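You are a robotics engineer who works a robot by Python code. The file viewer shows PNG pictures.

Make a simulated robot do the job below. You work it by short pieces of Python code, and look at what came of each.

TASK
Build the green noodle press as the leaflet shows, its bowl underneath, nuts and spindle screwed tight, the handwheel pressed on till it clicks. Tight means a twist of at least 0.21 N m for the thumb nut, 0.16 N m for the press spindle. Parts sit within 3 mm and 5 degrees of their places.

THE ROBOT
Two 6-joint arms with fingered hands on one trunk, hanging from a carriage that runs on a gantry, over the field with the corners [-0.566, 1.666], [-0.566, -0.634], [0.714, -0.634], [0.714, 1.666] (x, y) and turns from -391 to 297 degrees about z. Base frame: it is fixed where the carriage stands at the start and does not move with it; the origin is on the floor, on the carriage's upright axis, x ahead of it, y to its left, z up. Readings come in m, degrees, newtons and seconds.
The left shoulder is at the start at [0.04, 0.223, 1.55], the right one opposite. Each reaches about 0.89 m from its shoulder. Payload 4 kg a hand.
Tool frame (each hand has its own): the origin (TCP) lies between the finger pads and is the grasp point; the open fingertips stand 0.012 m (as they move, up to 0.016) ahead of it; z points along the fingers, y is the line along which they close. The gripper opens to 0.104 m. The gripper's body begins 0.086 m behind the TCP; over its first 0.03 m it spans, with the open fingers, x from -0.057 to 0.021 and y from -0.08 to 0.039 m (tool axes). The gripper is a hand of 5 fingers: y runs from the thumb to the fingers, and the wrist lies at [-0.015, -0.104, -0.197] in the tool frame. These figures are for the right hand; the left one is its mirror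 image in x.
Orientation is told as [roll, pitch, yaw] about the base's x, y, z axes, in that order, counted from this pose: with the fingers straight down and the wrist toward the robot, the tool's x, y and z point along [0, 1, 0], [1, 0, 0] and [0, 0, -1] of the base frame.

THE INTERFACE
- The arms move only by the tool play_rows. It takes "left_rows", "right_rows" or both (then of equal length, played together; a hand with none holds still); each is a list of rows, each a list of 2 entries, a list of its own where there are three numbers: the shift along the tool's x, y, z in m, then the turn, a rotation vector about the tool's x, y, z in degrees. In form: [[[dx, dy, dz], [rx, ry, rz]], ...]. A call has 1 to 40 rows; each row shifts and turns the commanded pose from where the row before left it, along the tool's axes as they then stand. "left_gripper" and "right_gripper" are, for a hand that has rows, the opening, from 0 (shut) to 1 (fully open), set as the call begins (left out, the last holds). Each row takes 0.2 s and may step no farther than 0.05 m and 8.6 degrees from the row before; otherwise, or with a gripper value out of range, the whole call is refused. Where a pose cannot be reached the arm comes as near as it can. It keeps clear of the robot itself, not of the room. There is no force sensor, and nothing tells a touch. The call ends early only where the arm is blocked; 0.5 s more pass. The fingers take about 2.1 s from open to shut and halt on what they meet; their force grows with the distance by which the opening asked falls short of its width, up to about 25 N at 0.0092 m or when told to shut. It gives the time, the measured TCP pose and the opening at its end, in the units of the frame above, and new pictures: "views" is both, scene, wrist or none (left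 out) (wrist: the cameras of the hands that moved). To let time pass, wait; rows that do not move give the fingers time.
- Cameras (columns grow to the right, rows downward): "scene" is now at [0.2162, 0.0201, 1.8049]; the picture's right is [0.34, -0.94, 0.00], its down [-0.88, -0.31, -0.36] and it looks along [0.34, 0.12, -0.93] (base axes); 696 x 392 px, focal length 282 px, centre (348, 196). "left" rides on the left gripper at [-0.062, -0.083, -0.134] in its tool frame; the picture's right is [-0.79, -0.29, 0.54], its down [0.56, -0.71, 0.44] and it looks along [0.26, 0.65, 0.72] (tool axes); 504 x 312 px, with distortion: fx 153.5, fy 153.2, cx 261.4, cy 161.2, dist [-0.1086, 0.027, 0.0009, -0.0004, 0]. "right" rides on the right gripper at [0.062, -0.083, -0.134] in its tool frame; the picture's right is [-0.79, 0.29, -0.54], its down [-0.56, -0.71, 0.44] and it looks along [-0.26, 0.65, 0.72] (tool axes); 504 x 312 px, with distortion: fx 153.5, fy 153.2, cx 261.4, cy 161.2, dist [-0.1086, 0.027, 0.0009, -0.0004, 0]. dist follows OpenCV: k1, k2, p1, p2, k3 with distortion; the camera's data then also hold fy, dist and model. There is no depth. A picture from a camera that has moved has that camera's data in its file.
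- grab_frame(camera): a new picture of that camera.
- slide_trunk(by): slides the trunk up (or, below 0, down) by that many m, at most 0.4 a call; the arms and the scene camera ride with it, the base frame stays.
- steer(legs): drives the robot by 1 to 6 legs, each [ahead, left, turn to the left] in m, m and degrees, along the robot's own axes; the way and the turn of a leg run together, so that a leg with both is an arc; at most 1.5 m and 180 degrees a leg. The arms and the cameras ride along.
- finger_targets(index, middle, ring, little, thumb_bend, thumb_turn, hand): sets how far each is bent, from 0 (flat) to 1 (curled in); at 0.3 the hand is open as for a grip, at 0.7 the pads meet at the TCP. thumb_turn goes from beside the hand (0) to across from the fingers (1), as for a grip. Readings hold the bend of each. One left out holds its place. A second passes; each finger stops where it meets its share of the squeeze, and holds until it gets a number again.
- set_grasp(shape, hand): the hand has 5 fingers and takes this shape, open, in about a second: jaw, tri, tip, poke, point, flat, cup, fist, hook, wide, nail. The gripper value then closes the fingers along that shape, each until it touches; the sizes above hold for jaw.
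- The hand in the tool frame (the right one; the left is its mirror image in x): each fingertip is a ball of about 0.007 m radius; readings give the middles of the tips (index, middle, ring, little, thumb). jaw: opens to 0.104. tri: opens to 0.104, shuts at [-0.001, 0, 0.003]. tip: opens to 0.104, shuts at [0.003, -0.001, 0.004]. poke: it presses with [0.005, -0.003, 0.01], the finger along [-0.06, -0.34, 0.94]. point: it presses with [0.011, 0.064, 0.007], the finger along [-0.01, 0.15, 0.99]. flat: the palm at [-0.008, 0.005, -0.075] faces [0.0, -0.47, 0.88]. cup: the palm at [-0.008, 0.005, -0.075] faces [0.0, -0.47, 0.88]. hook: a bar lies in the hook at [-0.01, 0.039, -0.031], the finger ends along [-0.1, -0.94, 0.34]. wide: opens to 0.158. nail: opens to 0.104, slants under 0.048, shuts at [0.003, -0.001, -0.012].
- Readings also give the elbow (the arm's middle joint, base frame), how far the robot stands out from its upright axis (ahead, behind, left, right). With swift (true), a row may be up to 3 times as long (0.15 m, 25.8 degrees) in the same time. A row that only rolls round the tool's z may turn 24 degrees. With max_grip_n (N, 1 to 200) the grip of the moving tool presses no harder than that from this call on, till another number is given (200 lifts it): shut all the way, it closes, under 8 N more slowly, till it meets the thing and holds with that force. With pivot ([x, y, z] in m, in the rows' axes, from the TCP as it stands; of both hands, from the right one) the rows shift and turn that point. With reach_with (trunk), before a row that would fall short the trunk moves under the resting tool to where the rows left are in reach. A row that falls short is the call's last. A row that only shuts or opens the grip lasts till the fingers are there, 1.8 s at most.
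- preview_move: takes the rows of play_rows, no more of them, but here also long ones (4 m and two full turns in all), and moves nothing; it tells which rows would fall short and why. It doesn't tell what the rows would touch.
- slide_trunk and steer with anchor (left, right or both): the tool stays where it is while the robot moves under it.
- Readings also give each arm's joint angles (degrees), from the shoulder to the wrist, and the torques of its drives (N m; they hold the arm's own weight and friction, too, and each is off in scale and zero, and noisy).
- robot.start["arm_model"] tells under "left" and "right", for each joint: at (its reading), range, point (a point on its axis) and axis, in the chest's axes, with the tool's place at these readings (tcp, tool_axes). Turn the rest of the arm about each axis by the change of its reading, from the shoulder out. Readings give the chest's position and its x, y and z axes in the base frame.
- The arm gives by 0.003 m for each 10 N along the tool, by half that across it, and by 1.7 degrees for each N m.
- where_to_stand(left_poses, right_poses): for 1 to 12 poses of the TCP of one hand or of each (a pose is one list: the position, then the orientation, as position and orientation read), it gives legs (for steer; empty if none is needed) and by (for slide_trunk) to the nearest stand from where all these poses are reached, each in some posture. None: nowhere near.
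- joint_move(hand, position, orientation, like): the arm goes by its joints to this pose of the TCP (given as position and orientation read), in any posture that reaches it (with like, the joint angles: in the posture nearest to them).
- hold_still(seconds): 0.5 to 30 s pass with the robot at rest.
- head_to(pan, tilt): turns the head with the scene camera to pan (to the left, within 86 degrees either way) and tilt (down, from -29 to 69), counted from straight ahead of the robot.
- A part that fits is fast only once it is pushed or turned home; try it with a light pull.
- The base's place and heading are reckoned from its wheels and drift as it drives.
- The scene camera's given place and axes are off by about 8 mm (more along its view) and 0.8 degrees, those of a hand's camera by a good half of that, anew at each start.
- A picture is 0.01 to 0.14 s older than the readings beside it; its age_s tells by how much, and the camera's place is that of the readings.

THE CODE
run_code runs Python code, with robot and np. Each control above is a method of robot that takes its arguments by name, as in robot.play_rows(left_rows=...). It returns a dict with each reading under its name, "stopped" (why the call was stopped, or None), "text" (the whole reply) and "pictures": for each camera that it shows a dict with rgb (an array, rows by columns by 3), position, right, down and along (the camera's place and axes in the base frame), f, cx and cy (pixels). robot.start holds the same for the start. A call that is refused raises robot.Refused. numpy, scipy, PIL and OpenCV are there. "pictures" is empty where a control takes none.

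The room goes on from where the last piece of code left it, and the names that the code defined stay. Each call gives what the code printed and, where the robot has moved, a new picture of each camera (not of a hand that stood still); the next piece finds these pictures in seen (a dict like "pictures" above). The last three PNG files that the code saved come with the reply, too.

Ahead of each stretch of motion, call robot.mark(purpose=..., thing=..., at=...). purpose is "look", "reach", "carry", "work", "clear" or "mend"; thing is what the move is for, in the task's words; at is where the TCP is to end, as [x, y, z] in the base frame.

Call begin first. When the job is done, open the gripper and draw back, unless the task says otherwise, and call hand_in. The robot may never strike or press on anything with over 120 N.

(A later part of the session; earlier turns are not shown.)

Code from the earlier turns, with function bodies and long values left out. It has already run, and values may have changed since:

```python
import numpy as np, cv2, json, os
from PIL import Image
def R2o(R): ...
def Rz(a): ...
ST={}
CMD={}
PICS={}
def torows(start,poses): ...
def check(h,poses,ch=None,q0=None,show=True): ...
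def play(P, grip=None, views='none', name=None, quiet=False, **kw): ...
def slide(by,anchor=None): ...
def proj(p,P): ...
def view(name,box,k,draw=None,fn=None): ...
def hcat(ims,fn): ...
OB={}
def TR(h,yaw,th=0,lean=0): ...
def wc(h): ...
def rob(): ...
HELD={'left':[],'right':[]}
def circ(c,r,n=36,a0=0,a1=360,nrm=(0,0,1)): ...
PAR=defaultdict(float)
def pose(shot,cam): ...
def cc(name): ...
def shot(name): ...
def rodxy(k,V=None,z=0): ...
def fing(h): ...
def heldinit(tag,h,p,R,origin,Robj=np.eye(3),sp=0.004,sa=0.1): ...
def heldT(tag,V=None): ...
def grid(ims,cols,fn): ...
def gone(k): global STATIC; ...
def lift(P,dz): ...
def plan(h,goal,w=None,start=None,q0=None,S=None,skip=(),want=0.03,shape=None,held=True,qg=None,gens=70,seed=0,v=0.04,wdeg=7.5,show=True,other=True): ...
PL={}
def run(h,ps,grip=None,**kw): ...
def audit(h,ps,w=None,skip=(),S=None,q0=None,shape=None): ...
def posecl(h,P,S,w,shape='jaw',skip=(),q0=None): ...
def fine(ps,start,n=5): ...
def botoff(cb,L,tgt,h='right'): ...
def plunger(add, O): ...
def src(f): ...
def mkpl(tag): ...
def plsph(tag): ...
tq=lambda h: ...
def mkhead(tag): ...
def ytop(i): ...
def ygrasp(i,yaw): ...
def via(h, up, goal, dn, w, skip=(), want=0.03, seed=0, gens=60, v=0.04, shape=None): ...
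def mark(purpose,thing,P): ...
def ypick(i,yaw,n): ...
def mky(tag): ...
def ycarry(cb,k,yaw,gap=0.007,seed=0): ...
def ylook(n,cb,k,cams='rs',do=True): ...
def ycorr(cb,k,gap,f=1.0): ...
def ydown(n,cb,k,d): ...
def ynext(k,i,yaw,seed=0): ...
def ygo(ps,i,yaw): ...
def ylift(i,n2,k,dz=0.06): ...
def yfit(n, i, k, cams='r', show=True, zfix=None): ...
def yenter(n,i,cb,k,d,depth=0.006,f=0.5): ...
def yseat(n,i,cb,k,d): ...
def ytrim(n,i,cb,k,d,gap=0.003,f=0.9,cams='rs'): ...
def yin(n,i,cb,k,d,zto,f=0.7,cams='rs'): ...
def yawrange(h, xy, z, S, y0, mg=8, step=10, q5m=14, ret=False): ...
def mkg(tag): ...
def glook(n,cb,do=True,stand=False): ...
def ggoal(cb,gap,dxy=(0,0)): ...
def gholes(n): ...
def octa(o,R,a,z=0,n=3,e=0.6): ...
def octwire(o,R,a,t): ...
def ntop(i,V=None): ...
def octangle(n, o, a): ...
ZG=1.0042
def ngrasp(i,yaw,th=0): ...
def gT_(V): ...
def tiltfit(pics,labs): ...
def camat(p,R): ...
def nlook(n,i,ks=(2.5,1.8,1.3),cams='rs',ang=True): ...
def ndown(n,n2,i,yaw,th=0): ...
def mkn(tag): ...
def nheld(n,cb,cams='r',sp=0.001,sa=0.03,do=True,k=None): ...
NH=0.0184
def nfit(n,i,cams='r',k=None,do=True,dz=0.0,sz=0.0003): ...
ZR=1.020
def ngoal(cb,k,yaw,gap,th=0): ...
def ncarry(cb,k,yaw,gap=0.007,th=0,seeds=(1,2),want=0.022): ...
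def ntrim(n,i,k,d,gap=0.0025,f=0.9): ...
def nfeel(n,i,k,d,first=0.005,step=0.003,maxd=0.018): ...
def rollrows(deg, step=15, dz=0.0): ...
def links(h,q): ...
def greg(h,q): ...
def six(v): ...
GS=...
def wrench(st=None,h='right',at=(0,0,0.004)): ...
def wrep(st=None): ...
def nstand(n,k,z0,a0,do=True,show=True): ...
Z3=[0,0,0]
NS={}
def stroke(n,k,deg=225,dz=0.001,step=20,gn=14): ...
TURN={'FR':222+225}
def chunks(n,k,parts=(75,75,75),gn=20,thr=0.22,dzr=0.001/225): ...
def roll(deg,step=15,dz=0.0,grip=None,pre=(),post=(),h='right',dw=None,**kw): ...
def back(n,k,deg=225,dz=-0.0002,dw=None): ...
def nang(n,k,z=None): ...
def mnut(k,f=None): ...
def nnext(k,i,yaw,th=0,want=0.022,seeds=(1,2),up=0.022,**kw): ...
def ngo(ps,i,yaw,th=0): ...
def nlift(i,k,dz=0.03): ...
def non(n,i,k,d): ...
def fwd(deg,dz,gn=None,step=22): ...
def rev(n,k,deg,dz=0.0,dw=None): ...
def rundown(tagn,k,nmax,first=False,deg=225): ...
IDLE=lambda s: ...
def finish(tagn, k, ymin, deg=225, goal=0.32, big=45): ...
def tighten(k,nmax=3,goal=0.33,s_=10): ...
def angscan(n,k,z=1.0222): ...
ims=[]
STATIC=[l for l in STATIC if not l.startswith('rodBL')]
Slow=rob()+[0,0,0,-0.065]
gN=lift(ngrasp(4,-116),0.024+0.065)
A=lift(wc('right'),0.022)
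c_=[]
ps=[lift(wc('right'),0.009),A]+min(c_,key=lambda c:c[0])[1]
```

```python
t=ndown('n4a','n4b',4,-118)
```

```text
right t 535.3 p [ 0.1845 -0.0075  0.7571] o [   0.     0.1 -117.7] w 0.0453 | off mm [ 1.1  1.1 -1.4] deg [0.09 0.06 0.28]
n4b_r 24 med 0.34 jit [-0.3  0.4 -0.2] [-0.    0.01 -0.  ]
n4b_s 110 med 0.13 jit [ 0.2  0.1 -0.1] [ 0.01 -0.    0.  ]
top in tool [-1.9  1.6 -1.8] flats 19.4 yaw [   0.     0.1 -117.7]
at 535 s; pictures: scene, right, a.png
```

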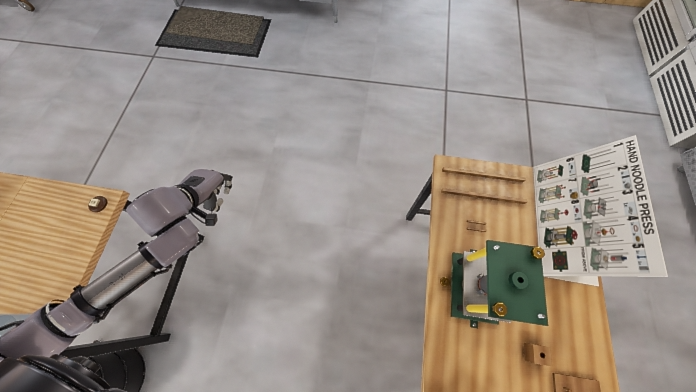

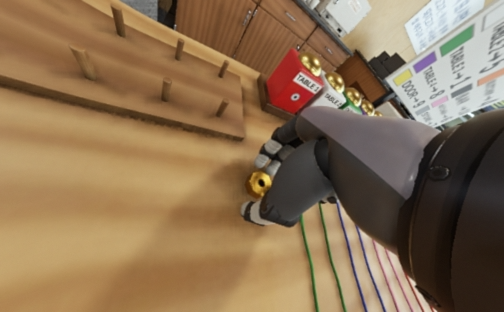

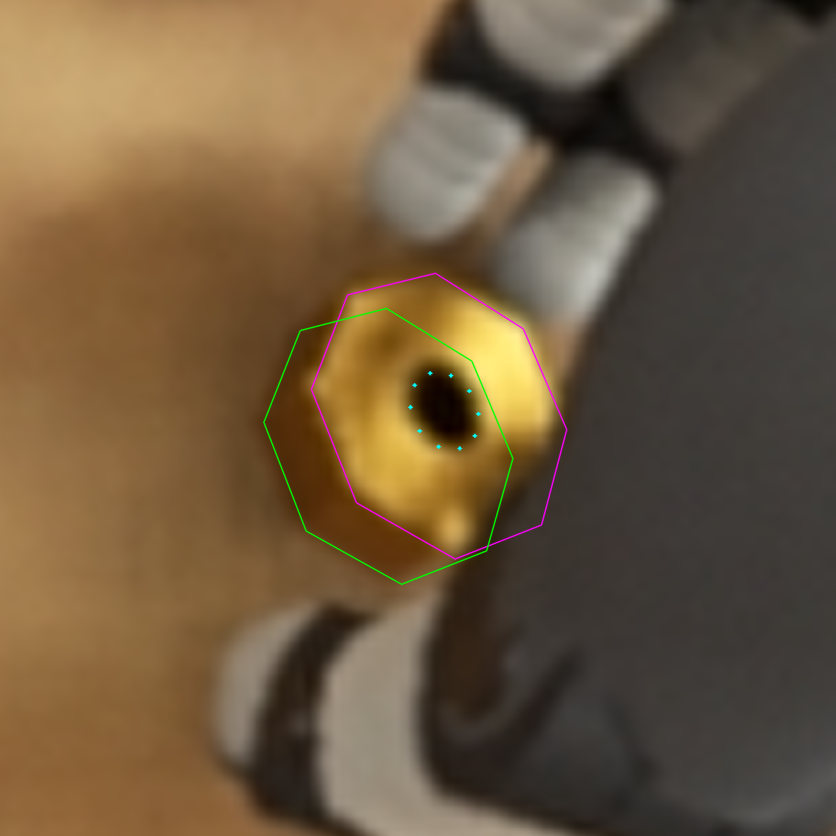

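```python
i=4;k='BR'
play({'right':[CMD['right']]},0.017/0.104,max_grip_n=20);fing('right')
heldinit('N4@n4b','right',*pose('n4b','right'),ntop(4),Rz(np.degrees(PAR['N4a'])));gone('N4')
mark('carry','thumb nut',(rodxy(k,z=ZR+0.006),TR('right',90)))
slide(0.068);fing('right')
cb,_=nfit('n4c',4)
for yw in (100,95,90,30,0,-120,-125,-130,-140): print(yw,posecl('right',ngoal(cb,'BR',yw,-0.012),rob(),0.024,'tri',skip=('rodBR',))[:3])
t,Ro=heldT(cb[0]);HELD['right']=[(t-Ro[:,2]*0.005,0.015),(t-Ro[:,2]*0.011,0.008)]
g=ngoal(cb,k,96,0.007);c_=[]
for sd in (1,2):
    p_=plan('right',lift(g,0.016),want=0.025,gens=80,seed=sd,v=0.045,wdeg=14);c_.append((len(p_)+PL['right']['lack']*500,p_))
ps=min(c_,key=lambda c:c[0])[1]+[lift(g,0.006),g];audit('right',fine(ps,wc('right'),3))
for p,R in ps: print(p.round(3),R2o(R).round(0))
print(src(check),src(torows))
```

```text
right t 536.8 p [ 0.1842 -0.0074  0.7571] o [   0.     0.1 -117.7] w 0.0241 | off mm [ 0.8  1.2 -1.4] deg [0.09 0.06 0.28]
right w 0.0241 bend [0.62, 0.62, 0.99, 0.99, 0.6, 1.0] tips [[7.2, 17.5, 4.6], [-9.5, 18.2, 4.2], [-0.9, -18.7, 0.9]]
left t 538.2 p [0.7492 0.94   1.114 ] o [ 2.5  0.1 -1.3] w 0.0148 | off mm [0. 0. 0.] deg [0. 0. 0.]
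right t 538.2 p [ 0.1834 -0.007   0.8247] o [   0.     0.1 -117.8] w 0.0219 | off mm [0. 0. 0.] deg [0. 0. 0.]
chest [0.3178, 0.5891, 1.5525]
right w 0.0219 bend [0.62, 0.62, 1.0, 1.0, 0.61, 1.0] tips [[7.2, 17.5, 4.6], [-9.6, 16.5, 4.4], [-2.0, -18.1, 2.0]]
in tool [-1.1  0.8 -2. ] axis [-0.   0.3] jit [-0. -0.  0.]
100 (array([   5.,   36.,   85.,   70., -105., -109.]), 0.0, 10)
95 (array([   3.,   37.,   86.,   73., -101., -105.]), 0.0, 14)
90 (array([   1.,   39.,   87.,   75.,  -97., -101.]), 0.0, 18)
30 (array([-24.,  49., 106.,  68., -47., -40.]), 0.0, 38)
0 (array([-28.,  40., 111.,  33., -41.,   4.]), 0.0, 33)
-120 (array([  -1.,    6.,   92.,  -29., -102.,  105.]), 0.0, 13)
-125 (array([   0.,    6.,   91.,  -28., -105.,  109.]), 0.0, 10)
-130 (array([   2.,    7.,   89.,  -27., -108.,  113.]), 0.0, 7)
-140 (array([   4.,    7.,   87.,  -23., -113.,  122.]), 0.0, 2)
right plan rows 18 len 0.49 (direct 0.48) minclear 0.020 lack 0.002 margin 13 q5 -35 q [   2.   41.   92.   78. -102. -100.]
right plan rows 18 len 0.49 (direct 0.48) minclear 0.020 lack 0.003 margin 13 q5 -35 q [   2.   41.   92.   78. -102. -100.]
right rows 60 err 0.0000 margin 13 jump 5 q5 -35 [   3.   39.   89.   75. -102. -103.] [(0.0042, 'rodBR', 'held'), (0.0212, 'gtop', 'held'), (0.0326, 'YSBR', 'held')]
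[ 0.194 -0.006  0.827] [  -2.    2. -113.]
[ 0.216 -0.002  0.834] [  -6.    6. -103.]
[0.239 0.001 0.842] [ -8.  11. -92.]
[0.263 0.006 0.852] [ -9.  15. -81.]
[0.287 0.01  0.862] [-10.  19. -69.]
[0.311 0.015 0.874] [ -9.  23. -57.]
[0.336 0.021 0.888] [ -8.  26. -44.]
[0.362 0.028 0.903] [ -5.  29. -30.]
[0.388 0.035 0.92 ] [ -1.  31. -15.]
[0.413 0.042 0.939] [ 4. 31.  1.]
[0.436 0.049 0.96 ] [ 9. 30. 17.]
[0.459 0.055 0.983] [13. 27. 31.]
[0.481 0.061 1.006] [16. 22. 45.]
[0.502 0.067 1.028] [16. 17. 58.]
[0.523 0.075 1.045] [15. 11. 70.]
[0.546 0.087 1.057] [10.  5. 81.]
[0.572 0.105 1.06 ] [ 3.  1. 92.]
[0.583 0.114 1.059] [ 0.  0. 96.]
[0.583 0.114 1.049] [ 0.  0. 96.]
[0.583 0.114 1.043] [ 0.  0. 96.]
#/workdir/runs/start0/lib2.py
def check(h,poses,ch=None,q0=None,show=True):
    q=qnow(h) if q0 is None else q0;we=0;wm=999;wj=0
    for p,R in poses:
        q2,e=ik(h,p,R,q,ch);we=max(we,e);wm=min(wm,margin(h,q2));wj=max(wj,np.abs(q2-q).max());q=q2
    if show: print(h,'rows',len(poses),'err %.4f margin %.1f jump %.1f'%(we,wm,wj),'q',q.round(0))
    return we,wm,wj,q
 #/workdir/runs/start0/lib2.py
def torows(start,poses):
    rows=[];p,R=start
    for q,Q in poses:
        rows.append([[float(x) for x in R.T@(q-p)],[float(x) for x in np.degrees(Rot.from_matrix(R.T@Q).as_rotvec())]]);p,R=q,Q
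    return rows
at 538 s; pictures: scene, right, left, a.png
```

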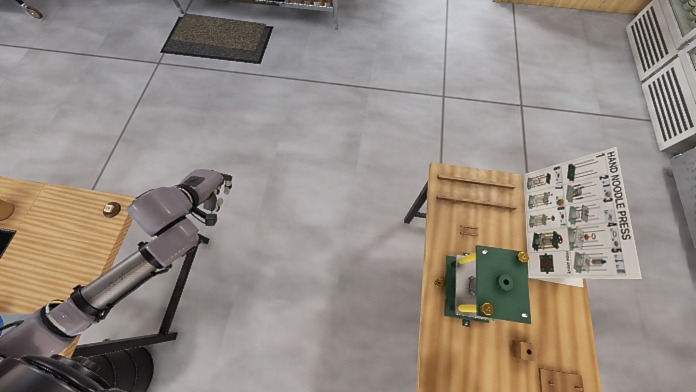

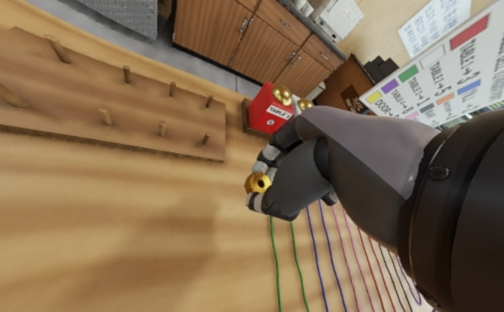

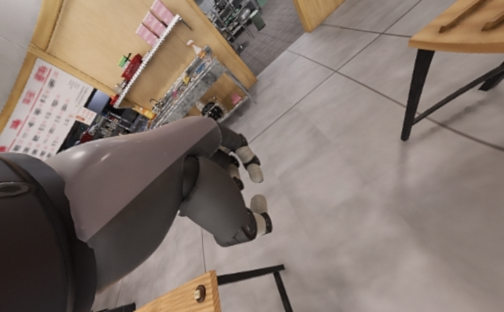

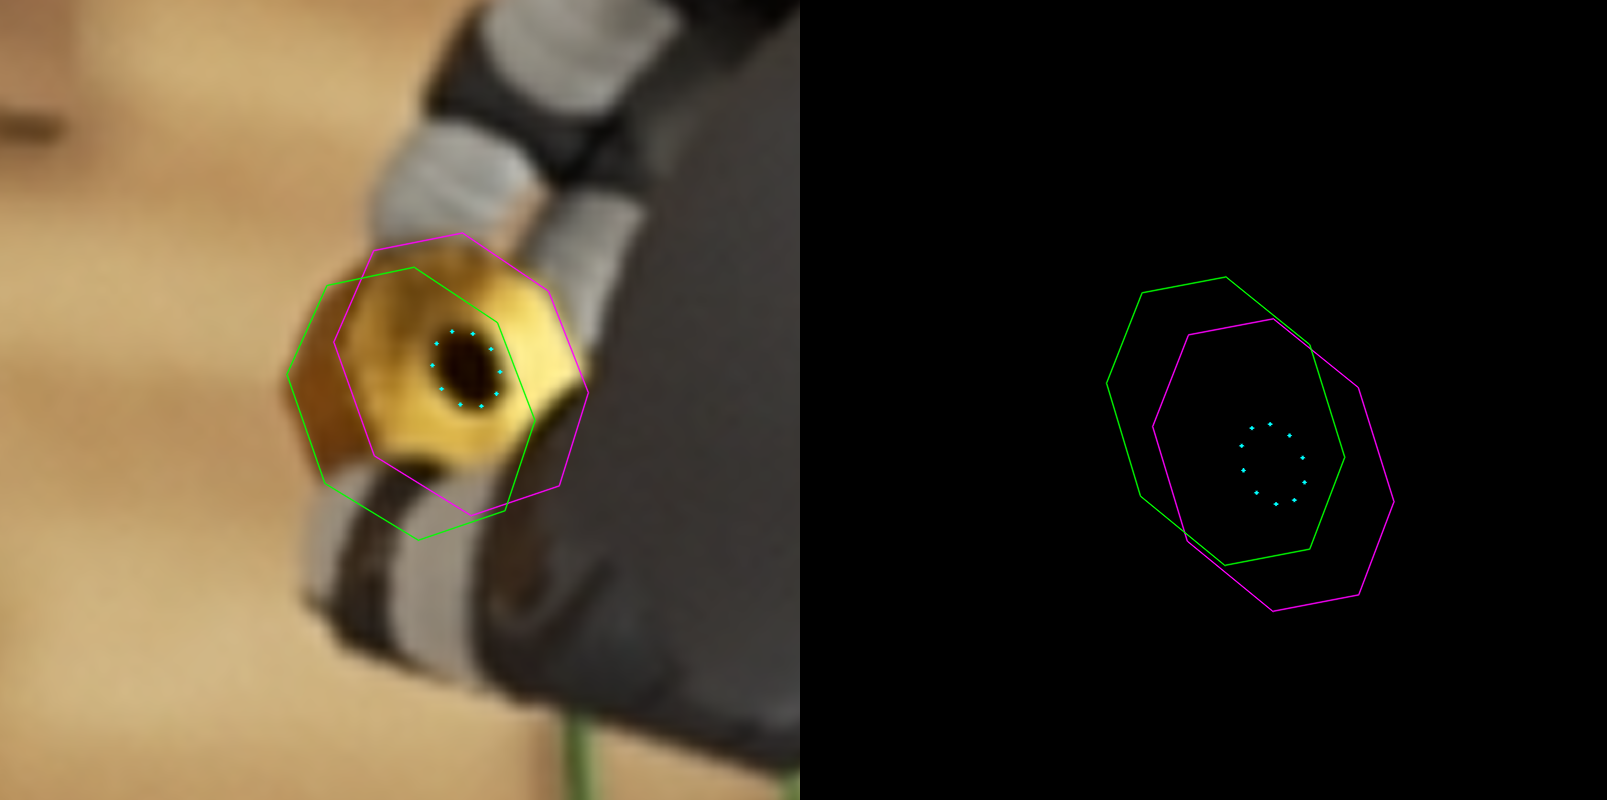

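```python
r=run('right',ps,swift=True);fing('right')
cb,d=nfit('n4d',4,cams='r',k='BR')
if np.hypot(*d[:2])>0.0009: cb,d=ntrim('n4e',4,'BR',d)
wrep()
```

```text
right t 542.7 p [0.5841 0.1141 1.0426] o [ 0.2  0.3 95.9] w 0.0219 | off mm [ 1.2 -0.9 -0.8] deg [-0.32  0.17 -0.13]
right w 0.0219 bend [0.62, 0.63, 1.0, 1.0, 0.61, 1.0] tips [[7.2, 17.5, 4.6], [-9.6, 16.5, 4.4], [-0.6, -19.1, 2.2]]
in tool [-0.6  0.4 -1.8] axis [0.7 0.4] jit [ 0.8 -0.1  0.2]
bottom-tip [ 0.9 -1.3  6.5]
right t 543.3 p [0.5835 0.1154 1.0376] o [ 0.2  0.4 95.8] w 0.0219 | off mm [ 1.4 -0.7 -1.8] deg [-0.42  0.16 -0.23]
in tool [-0.7  0.5 -1.8] axis [0.9 0.4] jit [-0.1  0.8  0.2]
bottom-tip [0.2 0.1 2. ]
hand exerts F [ 0.1 -0.4 -0.8] M [-0.    0.04 -0.05] | sd [0.7 0.7 1.1] 0.08
at 543 s; pictures: scene, right, a.png
```

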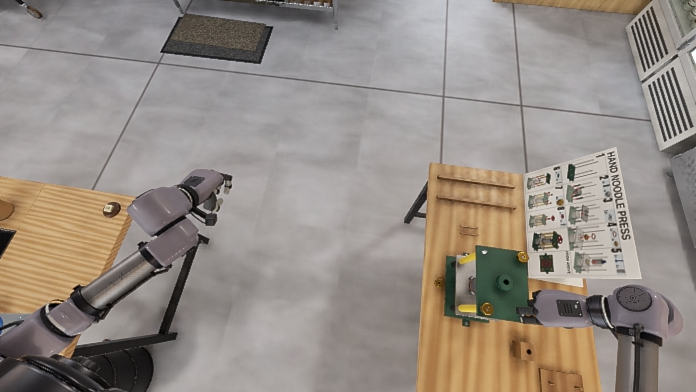

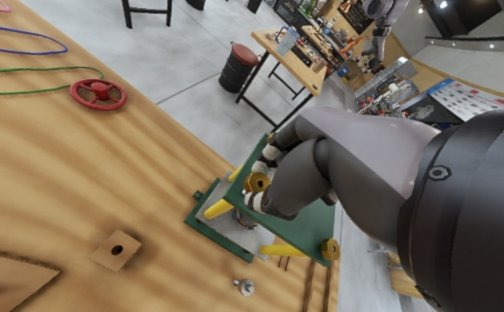

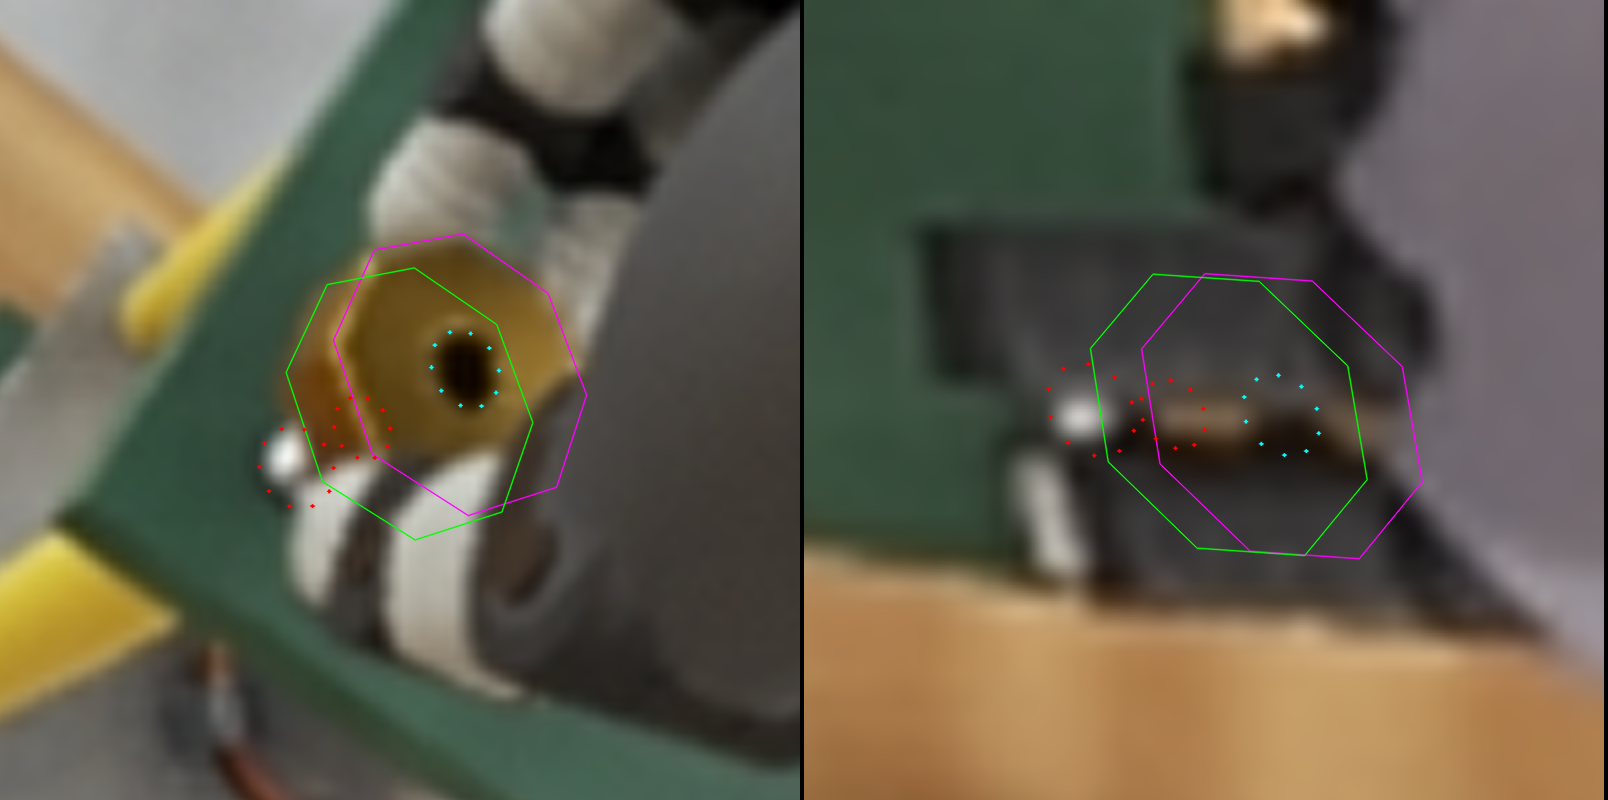

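```python
print(d)
mark('carry','thumb nut',lift(wc('right'),-0.016))
cb,d,ok=non('n4f',4,'BR',d);print(cb,d,ok)
```

```text
[0.0002 0.0001 0.002 ]
right t 544.4 p [0.584  0.1155 1.0335] o [ 0.2  0.4 95.7] w 0.0221 | off mm [ 2.1 -0.6 -0.4] deg [-0.42  0.16 -0.33]
hand exerts F [-0.1  0.2  0.8] M [ 0.01  0.04 -0.03] | sd [0.7 0.7 1.1] 0.08
right t 545.7 p [0.5834 0.1155 1.0258] o [ 0.1  0.1 96. ] w 0.0225 | off mm [ 1.5 -0.6  2.2] deg [-0.11  0.09 -0.03]
hand exerts F [ 0.2 -1.2  7.4] M [-0.09 -0.04 -0.03] | sd [0.7 0.7 1.1] 0.08
in tool [-1.2  1.2 -1.8] axis [0.5 0.1] jit [ 0.1 -0.3  0.6]
bottom-tip [  0.4   0.7 -10.1]
('N4@n4f', 'n4f') [ 0.0004  0.0007 -0.0101] True
at 546 s; pictures: scene, right, a.png
```

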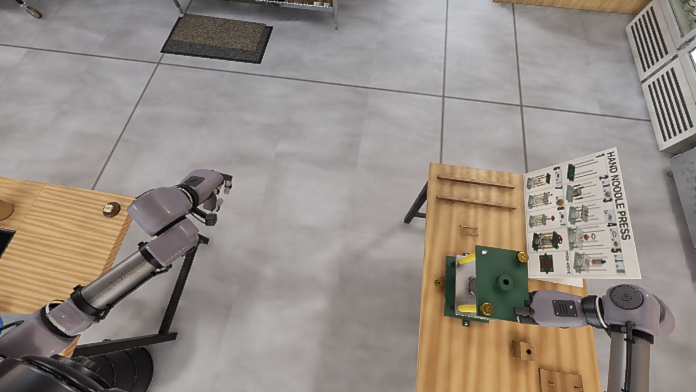

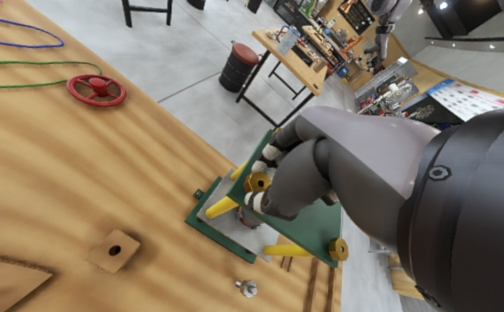

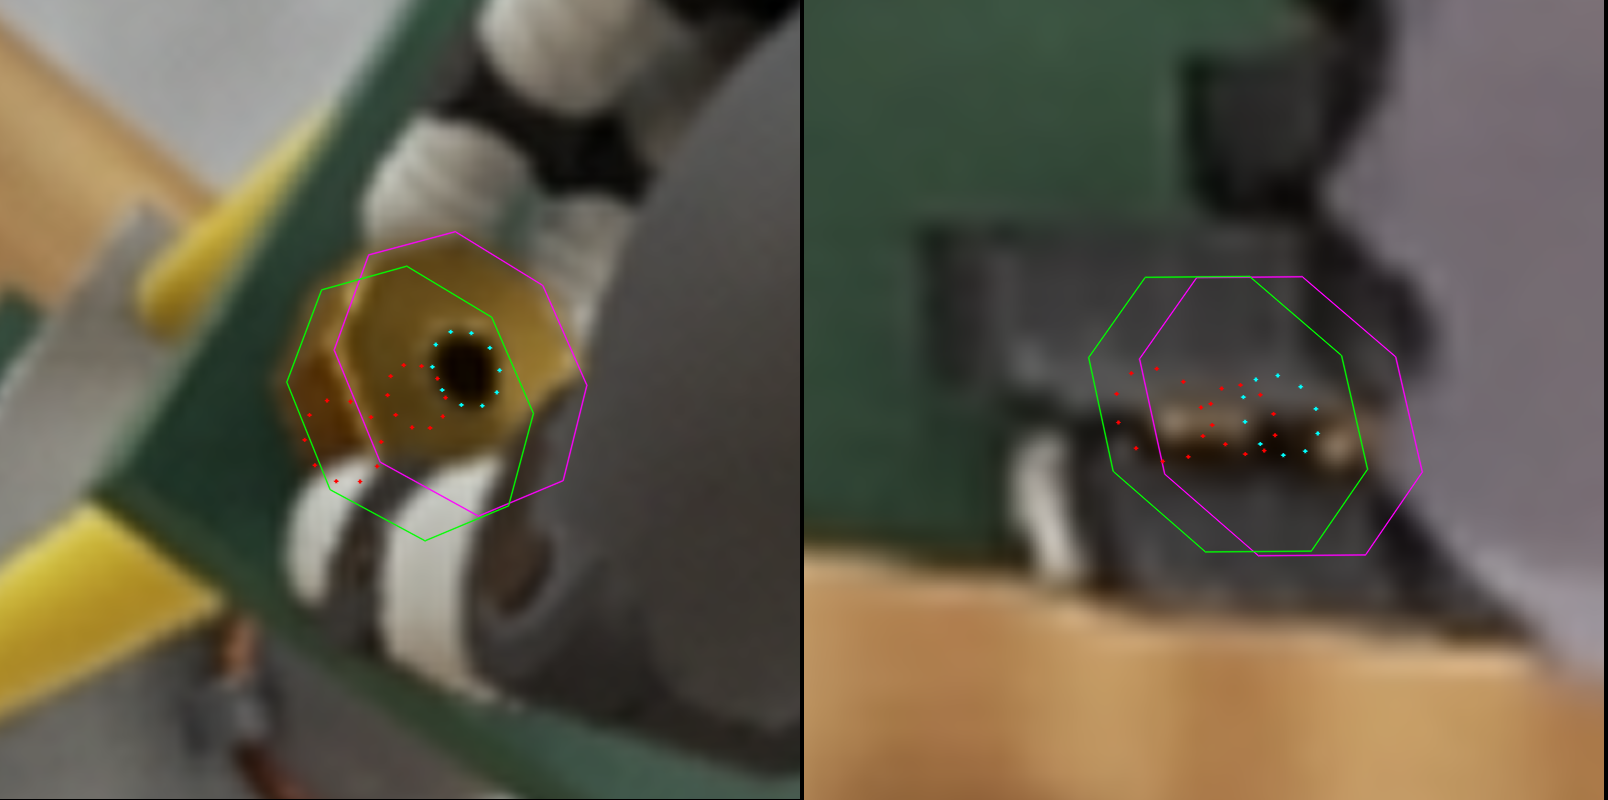

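```python
mark('work','thumb nut',wc('right')); TURN['BR']=0; NS.update(z=ZR+NH+d[2]-0.001,j=0,ims=[])
print(rundown('n4','BR',2,first=True)); hcat(NS['ims'][-2:],'a.png')
```

```text
right t 548.6 p [0.5835 0.1149 1.0234] o [   0.2   -0.1 -129.1] w 0.022 | off mm [ 1.6 -1.2 -0. ] deg [-0.2  -0.09 -0.13]
hand exerts F [-0.3  3.1  4.6] M [-0.03 -0.07  0.02] | sd [0.8 1.  0.9] 0.08
right t 551.9 p [0.5845 0.1158 1.0233] o [ 0.   0.3 95.9] w 0.0421 | off mm [ 2.  -0.8 -1. ] deg [-0.3  -0.03 -0.13]
nut top 1.0284 gap 5.8 in tool [ 0.8 -0.3 -4.2] flats rel. hand 6.1
right t 555.3 p [0.583  0.1183 1.0231] o [   0.    -0.1 -129.3] w 0.0232 | off mm [ 0.5  1.7 -1.4] deg [-0.08  0.06 -0.33]
hand exerts F [2.5 4.3 0.9] M [ 0.04 -0.04 -0.03] | sd [0.8 1.  0.9] 0.08
right t 558.7 p [0.583  0.1169 1.0246] o [ 0.   0.1 96. ] w 0.0423 | off mm [ 0.3 -1.   0.1] deg [-0.1  -0.01 -0.03]
nut top 1.0274 gap 4.8 in tool [ 0.2 -1.1 -2.7] flats rel. hand 9.4
more
at 559 s; pictures: scene, right, a.png
```

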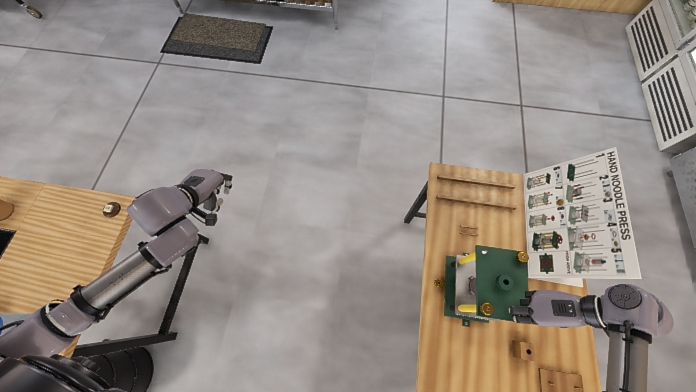

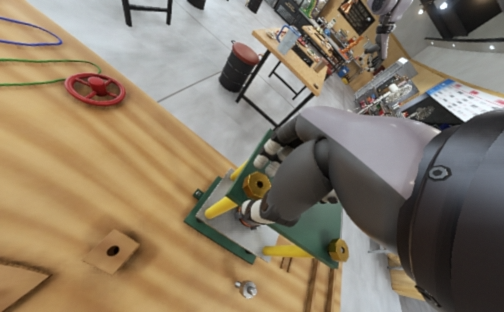

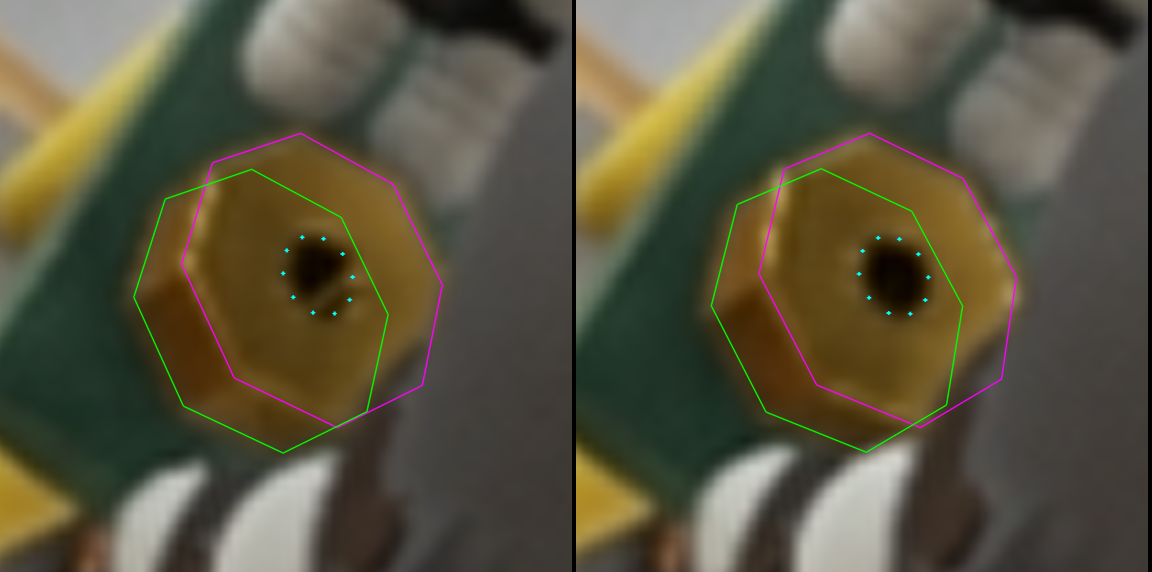

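```python
print(rundown('n4','BR',3)); hcat(NS['ims'][-3:],'a.png')
```

```text
right t 562.2 p [0.5833 0.1165 1.0225] o [   0.1   -0.5 -129.1] w 0.0212 | off mm [ 0.6 -1.4 -2.2] deg [-0.45  0.24 -0.13]
hand exerts F [ 0.8 -2.5  0.1] M [ 0.03 -0.09  0.09] | sd [0.8 1.  0.9] 0.08
right t 565.5 p [0.5836 0.117  1.0232] o [-0.1 -0.1 95.7] w 0.0425 | off mm [ 1.5 -0.5 -1.5] deg [ 0.11 -0.09 -0.33]
nut top 1.0268 gap 4.2 in tool [ 0.9 -1.  -2.7] flats rel. hand 13.3
right t 568.9 p [0.5834 0.117  1.024 ] o [   0.     0.1 -129.2] w 0.024 | off mm [ 1.3 -0.5 -0.9] deg [ 0.08 -0.06 -0.23]
hand exerts F [0.9 3.6 1.7] M [-0.01 -0.09 -0.02] | sd [0.8 1.  0.9] 0.08
right t 572.2 p [0.5829 0.1174 1.0236] o [ 0.   0.  95.9] w 0.0414 | off mm [ 0.4 -0.9 -1.3] deg [ 0.    0.   -0.13]
nut top 1.0257 gap 3.1 in tool [-0.  -1.8 -1.5] flats rel. hand 20.3
right t 575.8 p [0.5833 0.1157 1.0242] o [   0.4   -0.2 -129.3] w 0.0219 | off mm [ 0.8 -2.6 -0.2] deg [-0.41 -0.18 -0.33]
hand exerts F [-4.3 -4.  -3.6] M [-0.04  0.07  0.02] | sd [0.8 1.  0.9] 0.08
right t 579.1 p [0.5833 0.116  1.0243] o [-0.3  0.  95.6] w 0.041 | off mm [ 0.6 -0.9 -0.1] deg [ 0.03 -0.3  -0.43]
nut top 1.0254 gap 2.8 in tool [-0.1 -0.8 -0.8] flats rel. hand -10.6
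more
at 579 s; pictures: scene, a.png
```

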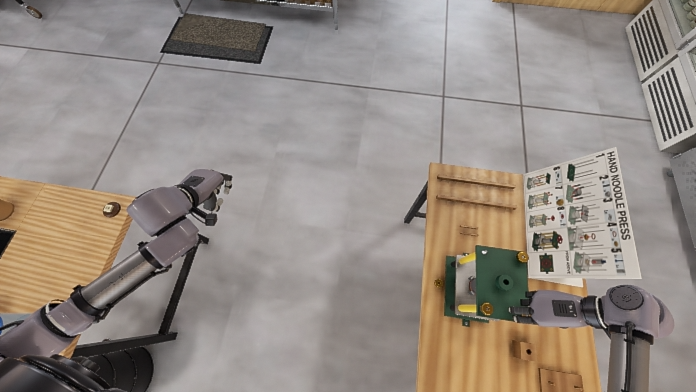

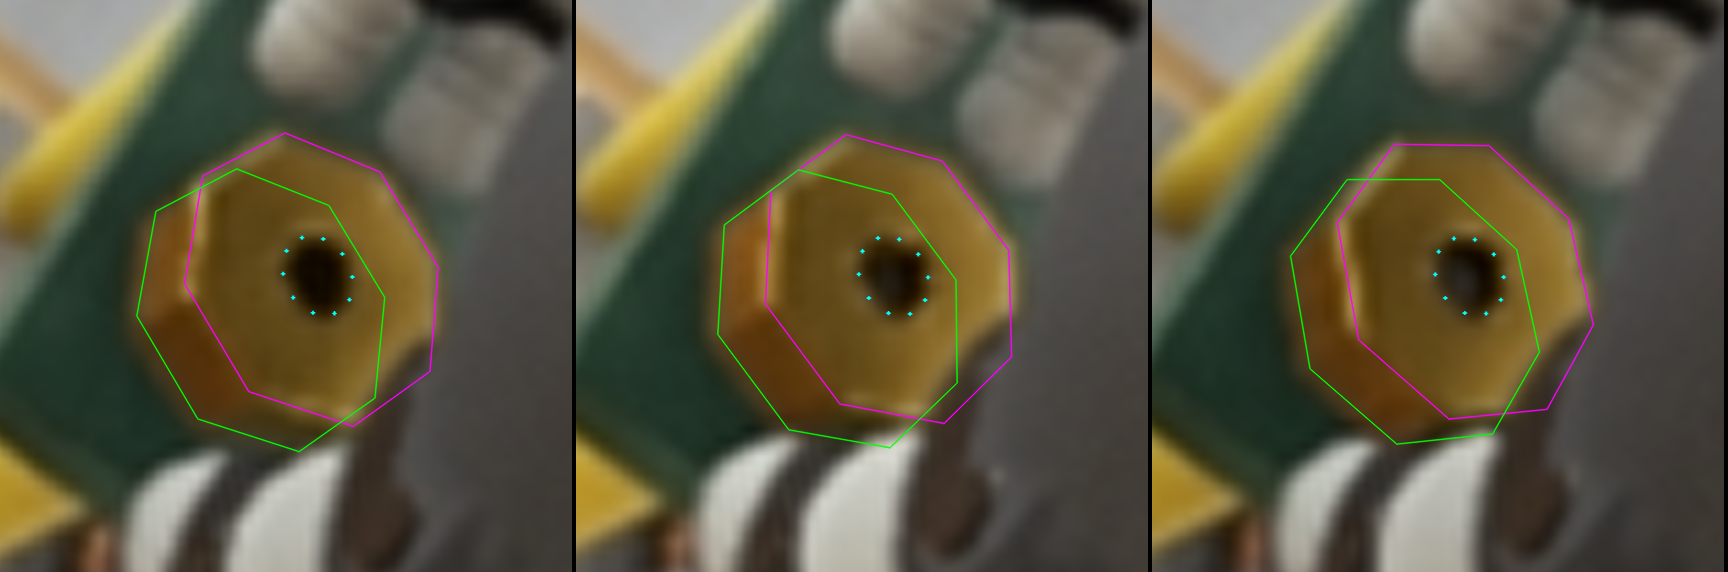

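```python
print(rundown('n4','BR',2)); hcat(NS['ims'][-2:],'a.png')
```

```text
right t 582.6 p [0.5839 0.1154 1.0233] o [   0.1    0.  -129.4] w 0.0235 | off mm [ 1.2 -1.5  0.1] deg [-0.06 -0.08 -0.43]
hand exerts F [-1.1  2.3  1.3] M [ 0.01 -0.05  0.04] | sd [0.8 1.  0.9] 0.08
right t 585.9 p [0.5836 0.1156 1.023 ] o [ 0.   0.3 96.1] w 0.0427 | off mm [ 0.3 -1.6 -0.2] deg [-0.3  -0.03  0.07]
nut top 1.0258 gap 3.2 in tool [ 0.8 -0.9 -1.7] flats rel. hand -13.1
right t 589.5 p [0.5836 0.117  1.0227] o [  -0.1   -0.2 -128.8] w 0.0228 | off mm [ 0.3 -0.2 -0.2] deg [-0.09  0.2   0.17]
hand exerts F [ 1.8  1.3 -1.4] M [ 0.08 -0.1   0.21] | sd [0.8 1.  0.9] 0.08
twist 0.20759889843001678
seat
at 589 s; pictures: scene, right, a.png
```

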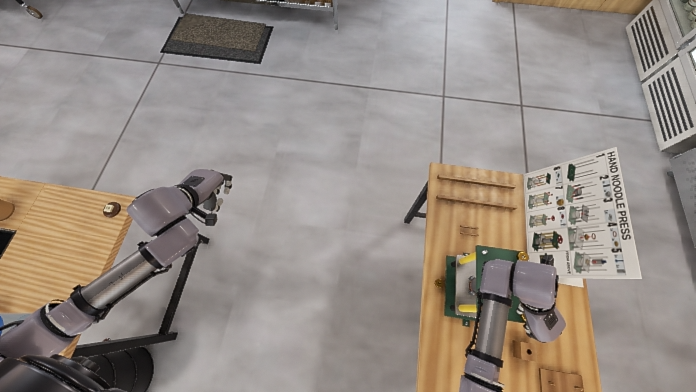

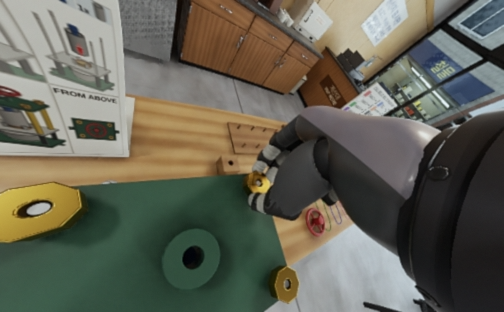

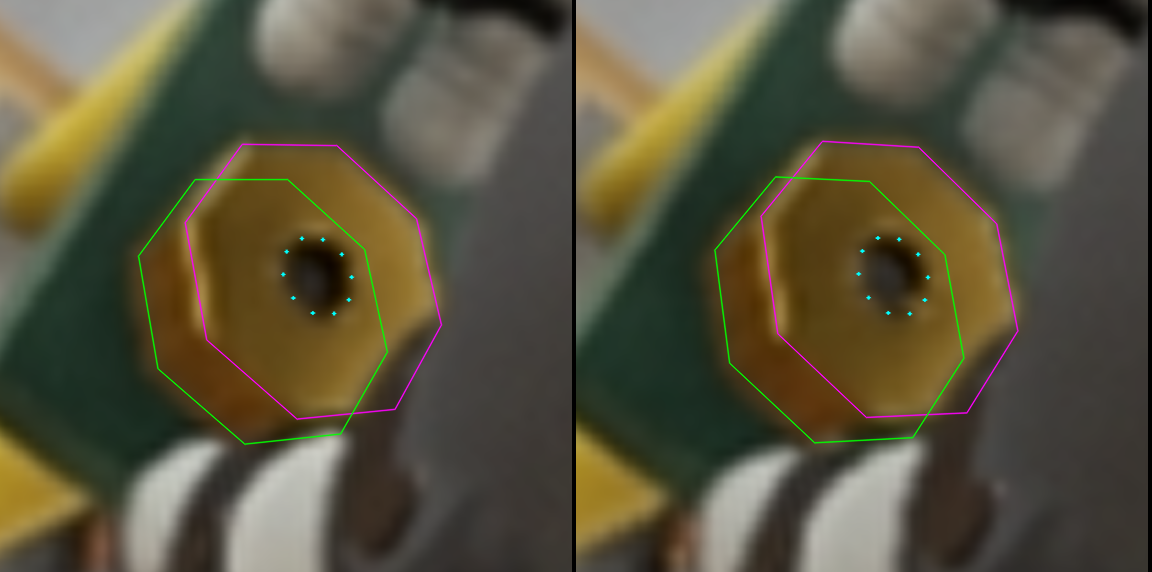

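```python
shot('n4s0')
NS['z']=1.023
rev('n4s1','BR',90)
print(NS['t']*1000)
Image.fromarray(np.array(NS['ims'][-1])).save('a.png') if not isinstance(NS['ims'][-1],Image.Image) else NS['ims'][-1].save('a.png')
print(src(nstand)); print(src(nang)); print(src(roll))
```

```text
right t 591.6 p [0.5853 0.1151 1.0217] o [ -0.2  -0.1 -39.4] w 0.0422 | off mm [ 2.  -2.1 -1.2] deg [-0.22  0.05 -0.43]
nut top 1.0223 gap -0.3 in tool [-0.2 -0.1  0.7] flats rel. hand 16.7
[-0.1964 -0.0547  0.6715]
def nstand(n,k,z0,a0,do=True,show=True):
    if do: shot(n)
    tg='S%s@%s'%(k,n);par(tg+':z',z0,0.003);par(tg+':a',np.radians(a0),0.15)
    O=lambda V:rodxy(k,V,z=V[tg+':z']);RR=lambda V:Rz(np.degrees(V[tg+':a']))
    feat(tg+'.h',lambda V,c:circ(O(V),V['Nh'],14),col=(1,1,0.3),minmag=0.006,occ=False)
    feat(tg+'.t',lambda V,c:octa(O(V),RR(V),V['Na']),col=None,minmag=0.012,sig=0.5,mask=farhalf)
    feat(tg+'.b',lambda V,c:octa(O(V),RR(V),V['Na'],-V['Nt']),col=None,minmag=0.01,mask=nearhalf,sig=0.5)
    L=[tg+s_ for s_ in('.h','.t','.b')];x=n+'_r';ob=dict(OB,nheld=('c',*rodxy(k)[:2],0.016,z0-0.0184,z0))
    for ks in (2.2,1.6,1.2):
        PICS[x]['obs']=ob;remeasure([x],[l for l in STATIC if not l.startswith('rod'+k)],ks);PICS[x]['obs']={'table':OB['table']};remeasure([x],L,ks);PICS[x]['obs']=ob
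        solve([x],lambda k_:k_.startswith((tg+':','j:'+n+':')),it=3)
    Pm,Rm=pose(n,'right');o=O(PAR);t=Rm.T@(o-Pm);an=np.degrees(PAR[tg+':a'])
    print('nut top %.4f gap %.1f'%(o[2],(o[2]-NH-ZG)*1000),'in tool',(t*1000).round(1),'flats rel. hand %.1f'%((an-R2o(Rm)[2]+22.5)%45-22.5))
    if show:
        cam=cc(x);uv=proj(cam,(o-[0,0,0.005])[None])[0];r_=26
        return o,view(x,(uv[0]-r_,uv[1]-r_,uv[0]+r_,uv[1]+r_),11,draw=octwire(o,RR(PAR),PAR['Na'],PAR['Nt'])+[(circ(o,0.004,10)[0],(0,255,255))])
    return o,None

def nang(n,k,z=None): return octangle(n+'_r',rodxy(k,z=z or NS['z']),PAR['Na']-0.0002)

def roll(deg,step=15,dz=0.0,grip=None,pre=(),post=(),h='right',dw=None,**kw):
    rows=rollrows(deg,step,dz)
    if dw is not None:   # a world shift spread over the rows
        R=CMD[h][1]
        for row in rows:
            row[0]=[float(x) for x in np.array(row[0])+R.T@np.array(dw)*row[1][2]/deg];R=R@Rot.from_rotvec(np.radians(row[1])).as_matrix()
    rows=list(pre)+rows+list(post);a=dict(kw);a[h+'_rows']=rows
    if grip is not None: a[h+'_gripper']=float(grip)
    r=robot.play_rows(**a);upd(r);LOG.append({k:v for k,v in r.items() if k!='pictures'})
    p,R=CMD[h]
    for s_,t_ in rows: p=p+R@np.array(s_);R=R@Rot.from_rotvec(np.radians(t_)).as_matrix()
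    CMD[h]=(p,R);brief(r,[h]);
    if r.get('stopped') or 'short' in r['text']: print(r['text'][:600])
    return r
at 592 s; pictures: scene, right, a.png
```

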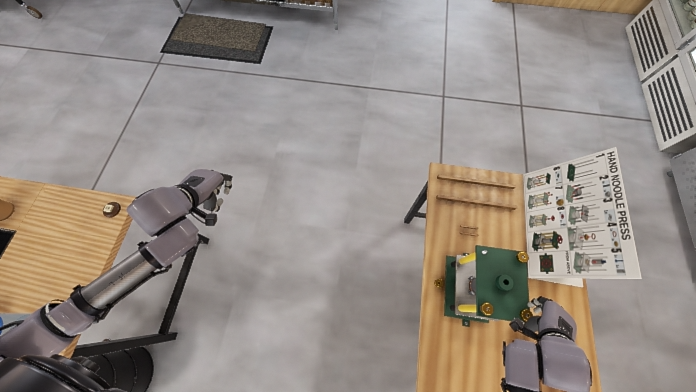

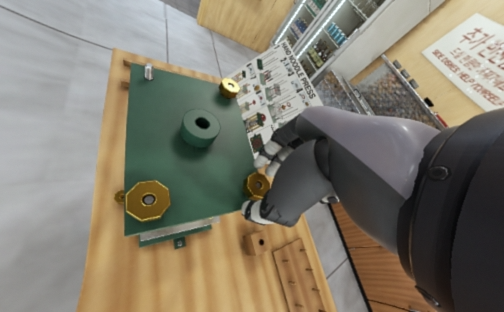

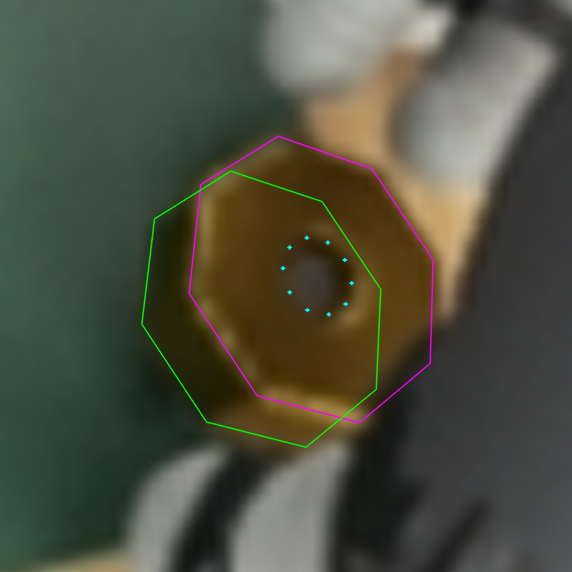

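```python
roll(1,step=20,dz=0.0015,grip=0.008/0.104,post=[[Z3,Z3]],max_grip_n=200)
f=wrep();print(mnut('BR',f))
m=tighten('BR',5,0.33,12)
```

```text
right t 592.4 p [0.5833 0.1158 1.0225] o [ -0.2  -0.1 -40.3] w 0.0152 | off mm [ 0.  -1.4  1.1] deg [-0.22  0.05 -0.33]
hand exerts F [ 0.6 -0.3  1.8] M [ 0.02  0.   -0.05] | sd [0.9 1.3 1.3] 0.09
-0.05174061023428256
right t 593.1 p [0.5833 0.1154 1.0205] o [  0.1  -0.1 -52. ] w 0.0174 | off mm [ 0.  -1.8 -0.9] deg [-0.02 -0.14 -0.03]
  M 0.19 t6 0.07 F [-2.2  0.9  1.3] thumb x -5.4
right t 593.7 p [0.583  0.1154 1.0208] o [  0.2  -0.1 -63.8] w 0.0166 | off mm [-0.3 -1.8 -0.6] deg [-0.   -0.22  0.17]
  M 0.23 t6 0.17 F [-2.  -0.2 -1.4] thumb x -5.0
right t 594.2 p [0.5872 0.1172 1.0212] o [  0.1  -0.1 -75.5] w 0.0165 | off mm [ 3.9  0.  -0.2] deg [-0.07 -0.12  0.47]
  M 0.23 t6 0.06 F [-4.9  0.2 -2. ] thumb x 0.5
right t 594.8 p [0.5886 0.1162 1.022 ] o [  0.2  -0.1 -87.6] w 0.0166 | off mm [ 5.3 -1.   0.6] deg [-0.09 -0.2   0.37]
  M 0.34 t6 0.1 F [-6.9  1.8 -0.7] thumb x -1.2
at 595 s; pictures: scene, right, a.png
```

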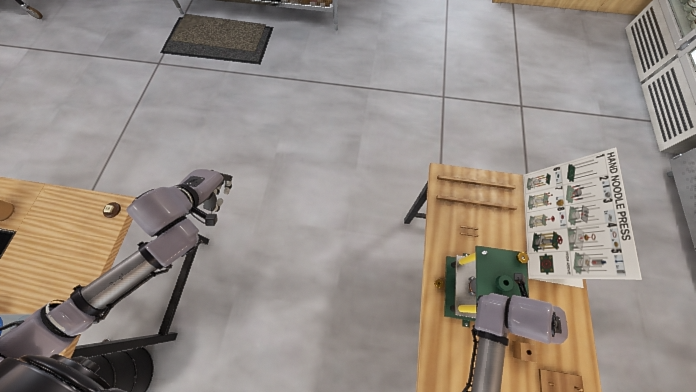

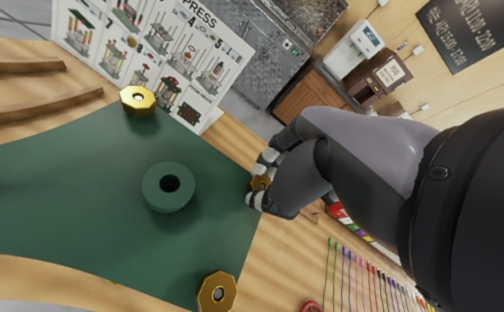

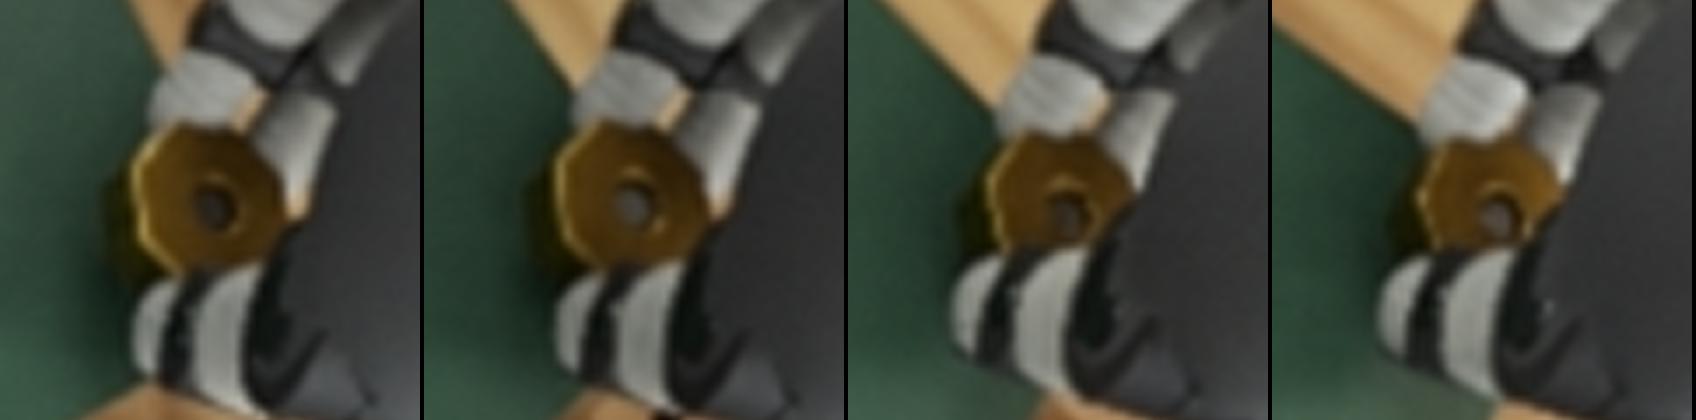

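```python
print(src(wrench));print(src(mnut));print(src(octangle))
ns=[n for n in PICS if n.startswith('ttBR') and n.endswith('_r')];print(ns)
for n in ['n4s0_r','n4s1_r']+ns:
    print(n,round(R2o(pose(n[:-2],'right')[1])[2],1),octangle(n,rodxy('BR',z=1.0222),PAR['Na']-0.0002))
for i in range(3):
    f=wrench()[0];print(f.round(2),mnut('BR',f))
```

```text
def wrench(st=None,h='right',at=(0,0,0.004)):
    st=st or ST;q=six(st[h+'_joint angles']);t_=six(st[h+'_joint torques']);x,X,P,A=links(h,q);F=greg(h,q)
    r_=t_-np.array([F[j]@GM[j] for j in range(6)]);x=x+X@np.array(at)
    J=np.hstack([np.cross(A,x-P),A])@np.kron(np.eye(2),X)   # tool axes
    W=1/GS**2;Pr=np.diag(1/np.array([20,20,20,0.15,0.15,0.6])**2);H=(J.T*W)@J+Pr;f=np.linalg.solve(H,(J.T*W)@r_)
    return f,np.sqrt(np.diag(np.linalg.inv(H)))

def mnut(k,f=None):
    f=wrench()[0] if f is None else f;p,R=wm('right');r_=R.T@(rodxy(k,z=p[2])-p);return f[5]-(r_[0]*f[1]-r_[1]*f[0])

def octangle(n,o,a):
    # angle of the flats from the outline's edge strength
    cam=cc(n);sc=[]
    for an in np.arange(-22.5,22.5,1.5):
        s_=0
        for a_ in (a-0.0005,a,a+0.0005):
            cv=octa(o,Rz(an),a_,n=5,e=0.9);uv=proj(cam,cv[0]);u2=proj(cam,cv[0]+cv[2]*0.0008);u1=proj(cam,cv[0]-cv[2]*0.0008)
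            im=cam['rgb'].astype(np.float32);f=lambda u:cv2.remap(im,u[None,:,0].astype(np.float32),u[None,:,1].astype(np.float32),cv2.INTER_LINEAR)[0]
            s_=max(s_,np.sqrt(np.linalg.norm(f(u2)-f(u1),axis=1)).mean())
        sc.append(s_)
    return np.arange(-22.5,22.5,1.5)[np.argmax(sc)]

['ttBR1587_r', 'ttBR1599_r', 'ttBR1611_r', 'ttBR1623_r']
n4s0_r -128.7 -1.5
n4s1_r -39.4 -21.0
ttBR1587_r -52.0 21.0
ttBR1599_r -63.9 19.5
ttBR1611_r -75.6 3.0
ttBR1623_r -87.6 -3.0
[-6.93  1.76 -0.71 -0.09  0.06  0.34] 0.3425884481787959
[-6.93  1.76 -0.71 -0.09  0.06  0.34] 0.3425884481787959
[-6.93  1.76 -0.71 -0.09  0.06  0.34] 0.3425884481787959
at 595 s; pictures: none, as the robot has not moved
```

```python
for i in range(4):
    r=robot.grab_frame(camera='right')
    print([k for k in r.keys()] if i==0 else '', r.get('right_joint torques'))
print(ST['right_joint torques'],ST['right_joint angles'])
print(GS)
```

```text
['stopped', 'text', 'taken', 'pictures'] None
 None
 None
 None
[3.01, 5.28, -0.03, 7.88, -2.45, -1.48, 0.1] [-11.0, 7.6, 0.0, 100.9, -29.1, -82.6, 80.5]
[0.5821 0.7114 0.3899 0.1155 0.0794 0.0332]
at 595 s; pictures: none, as the robot has not moved
```

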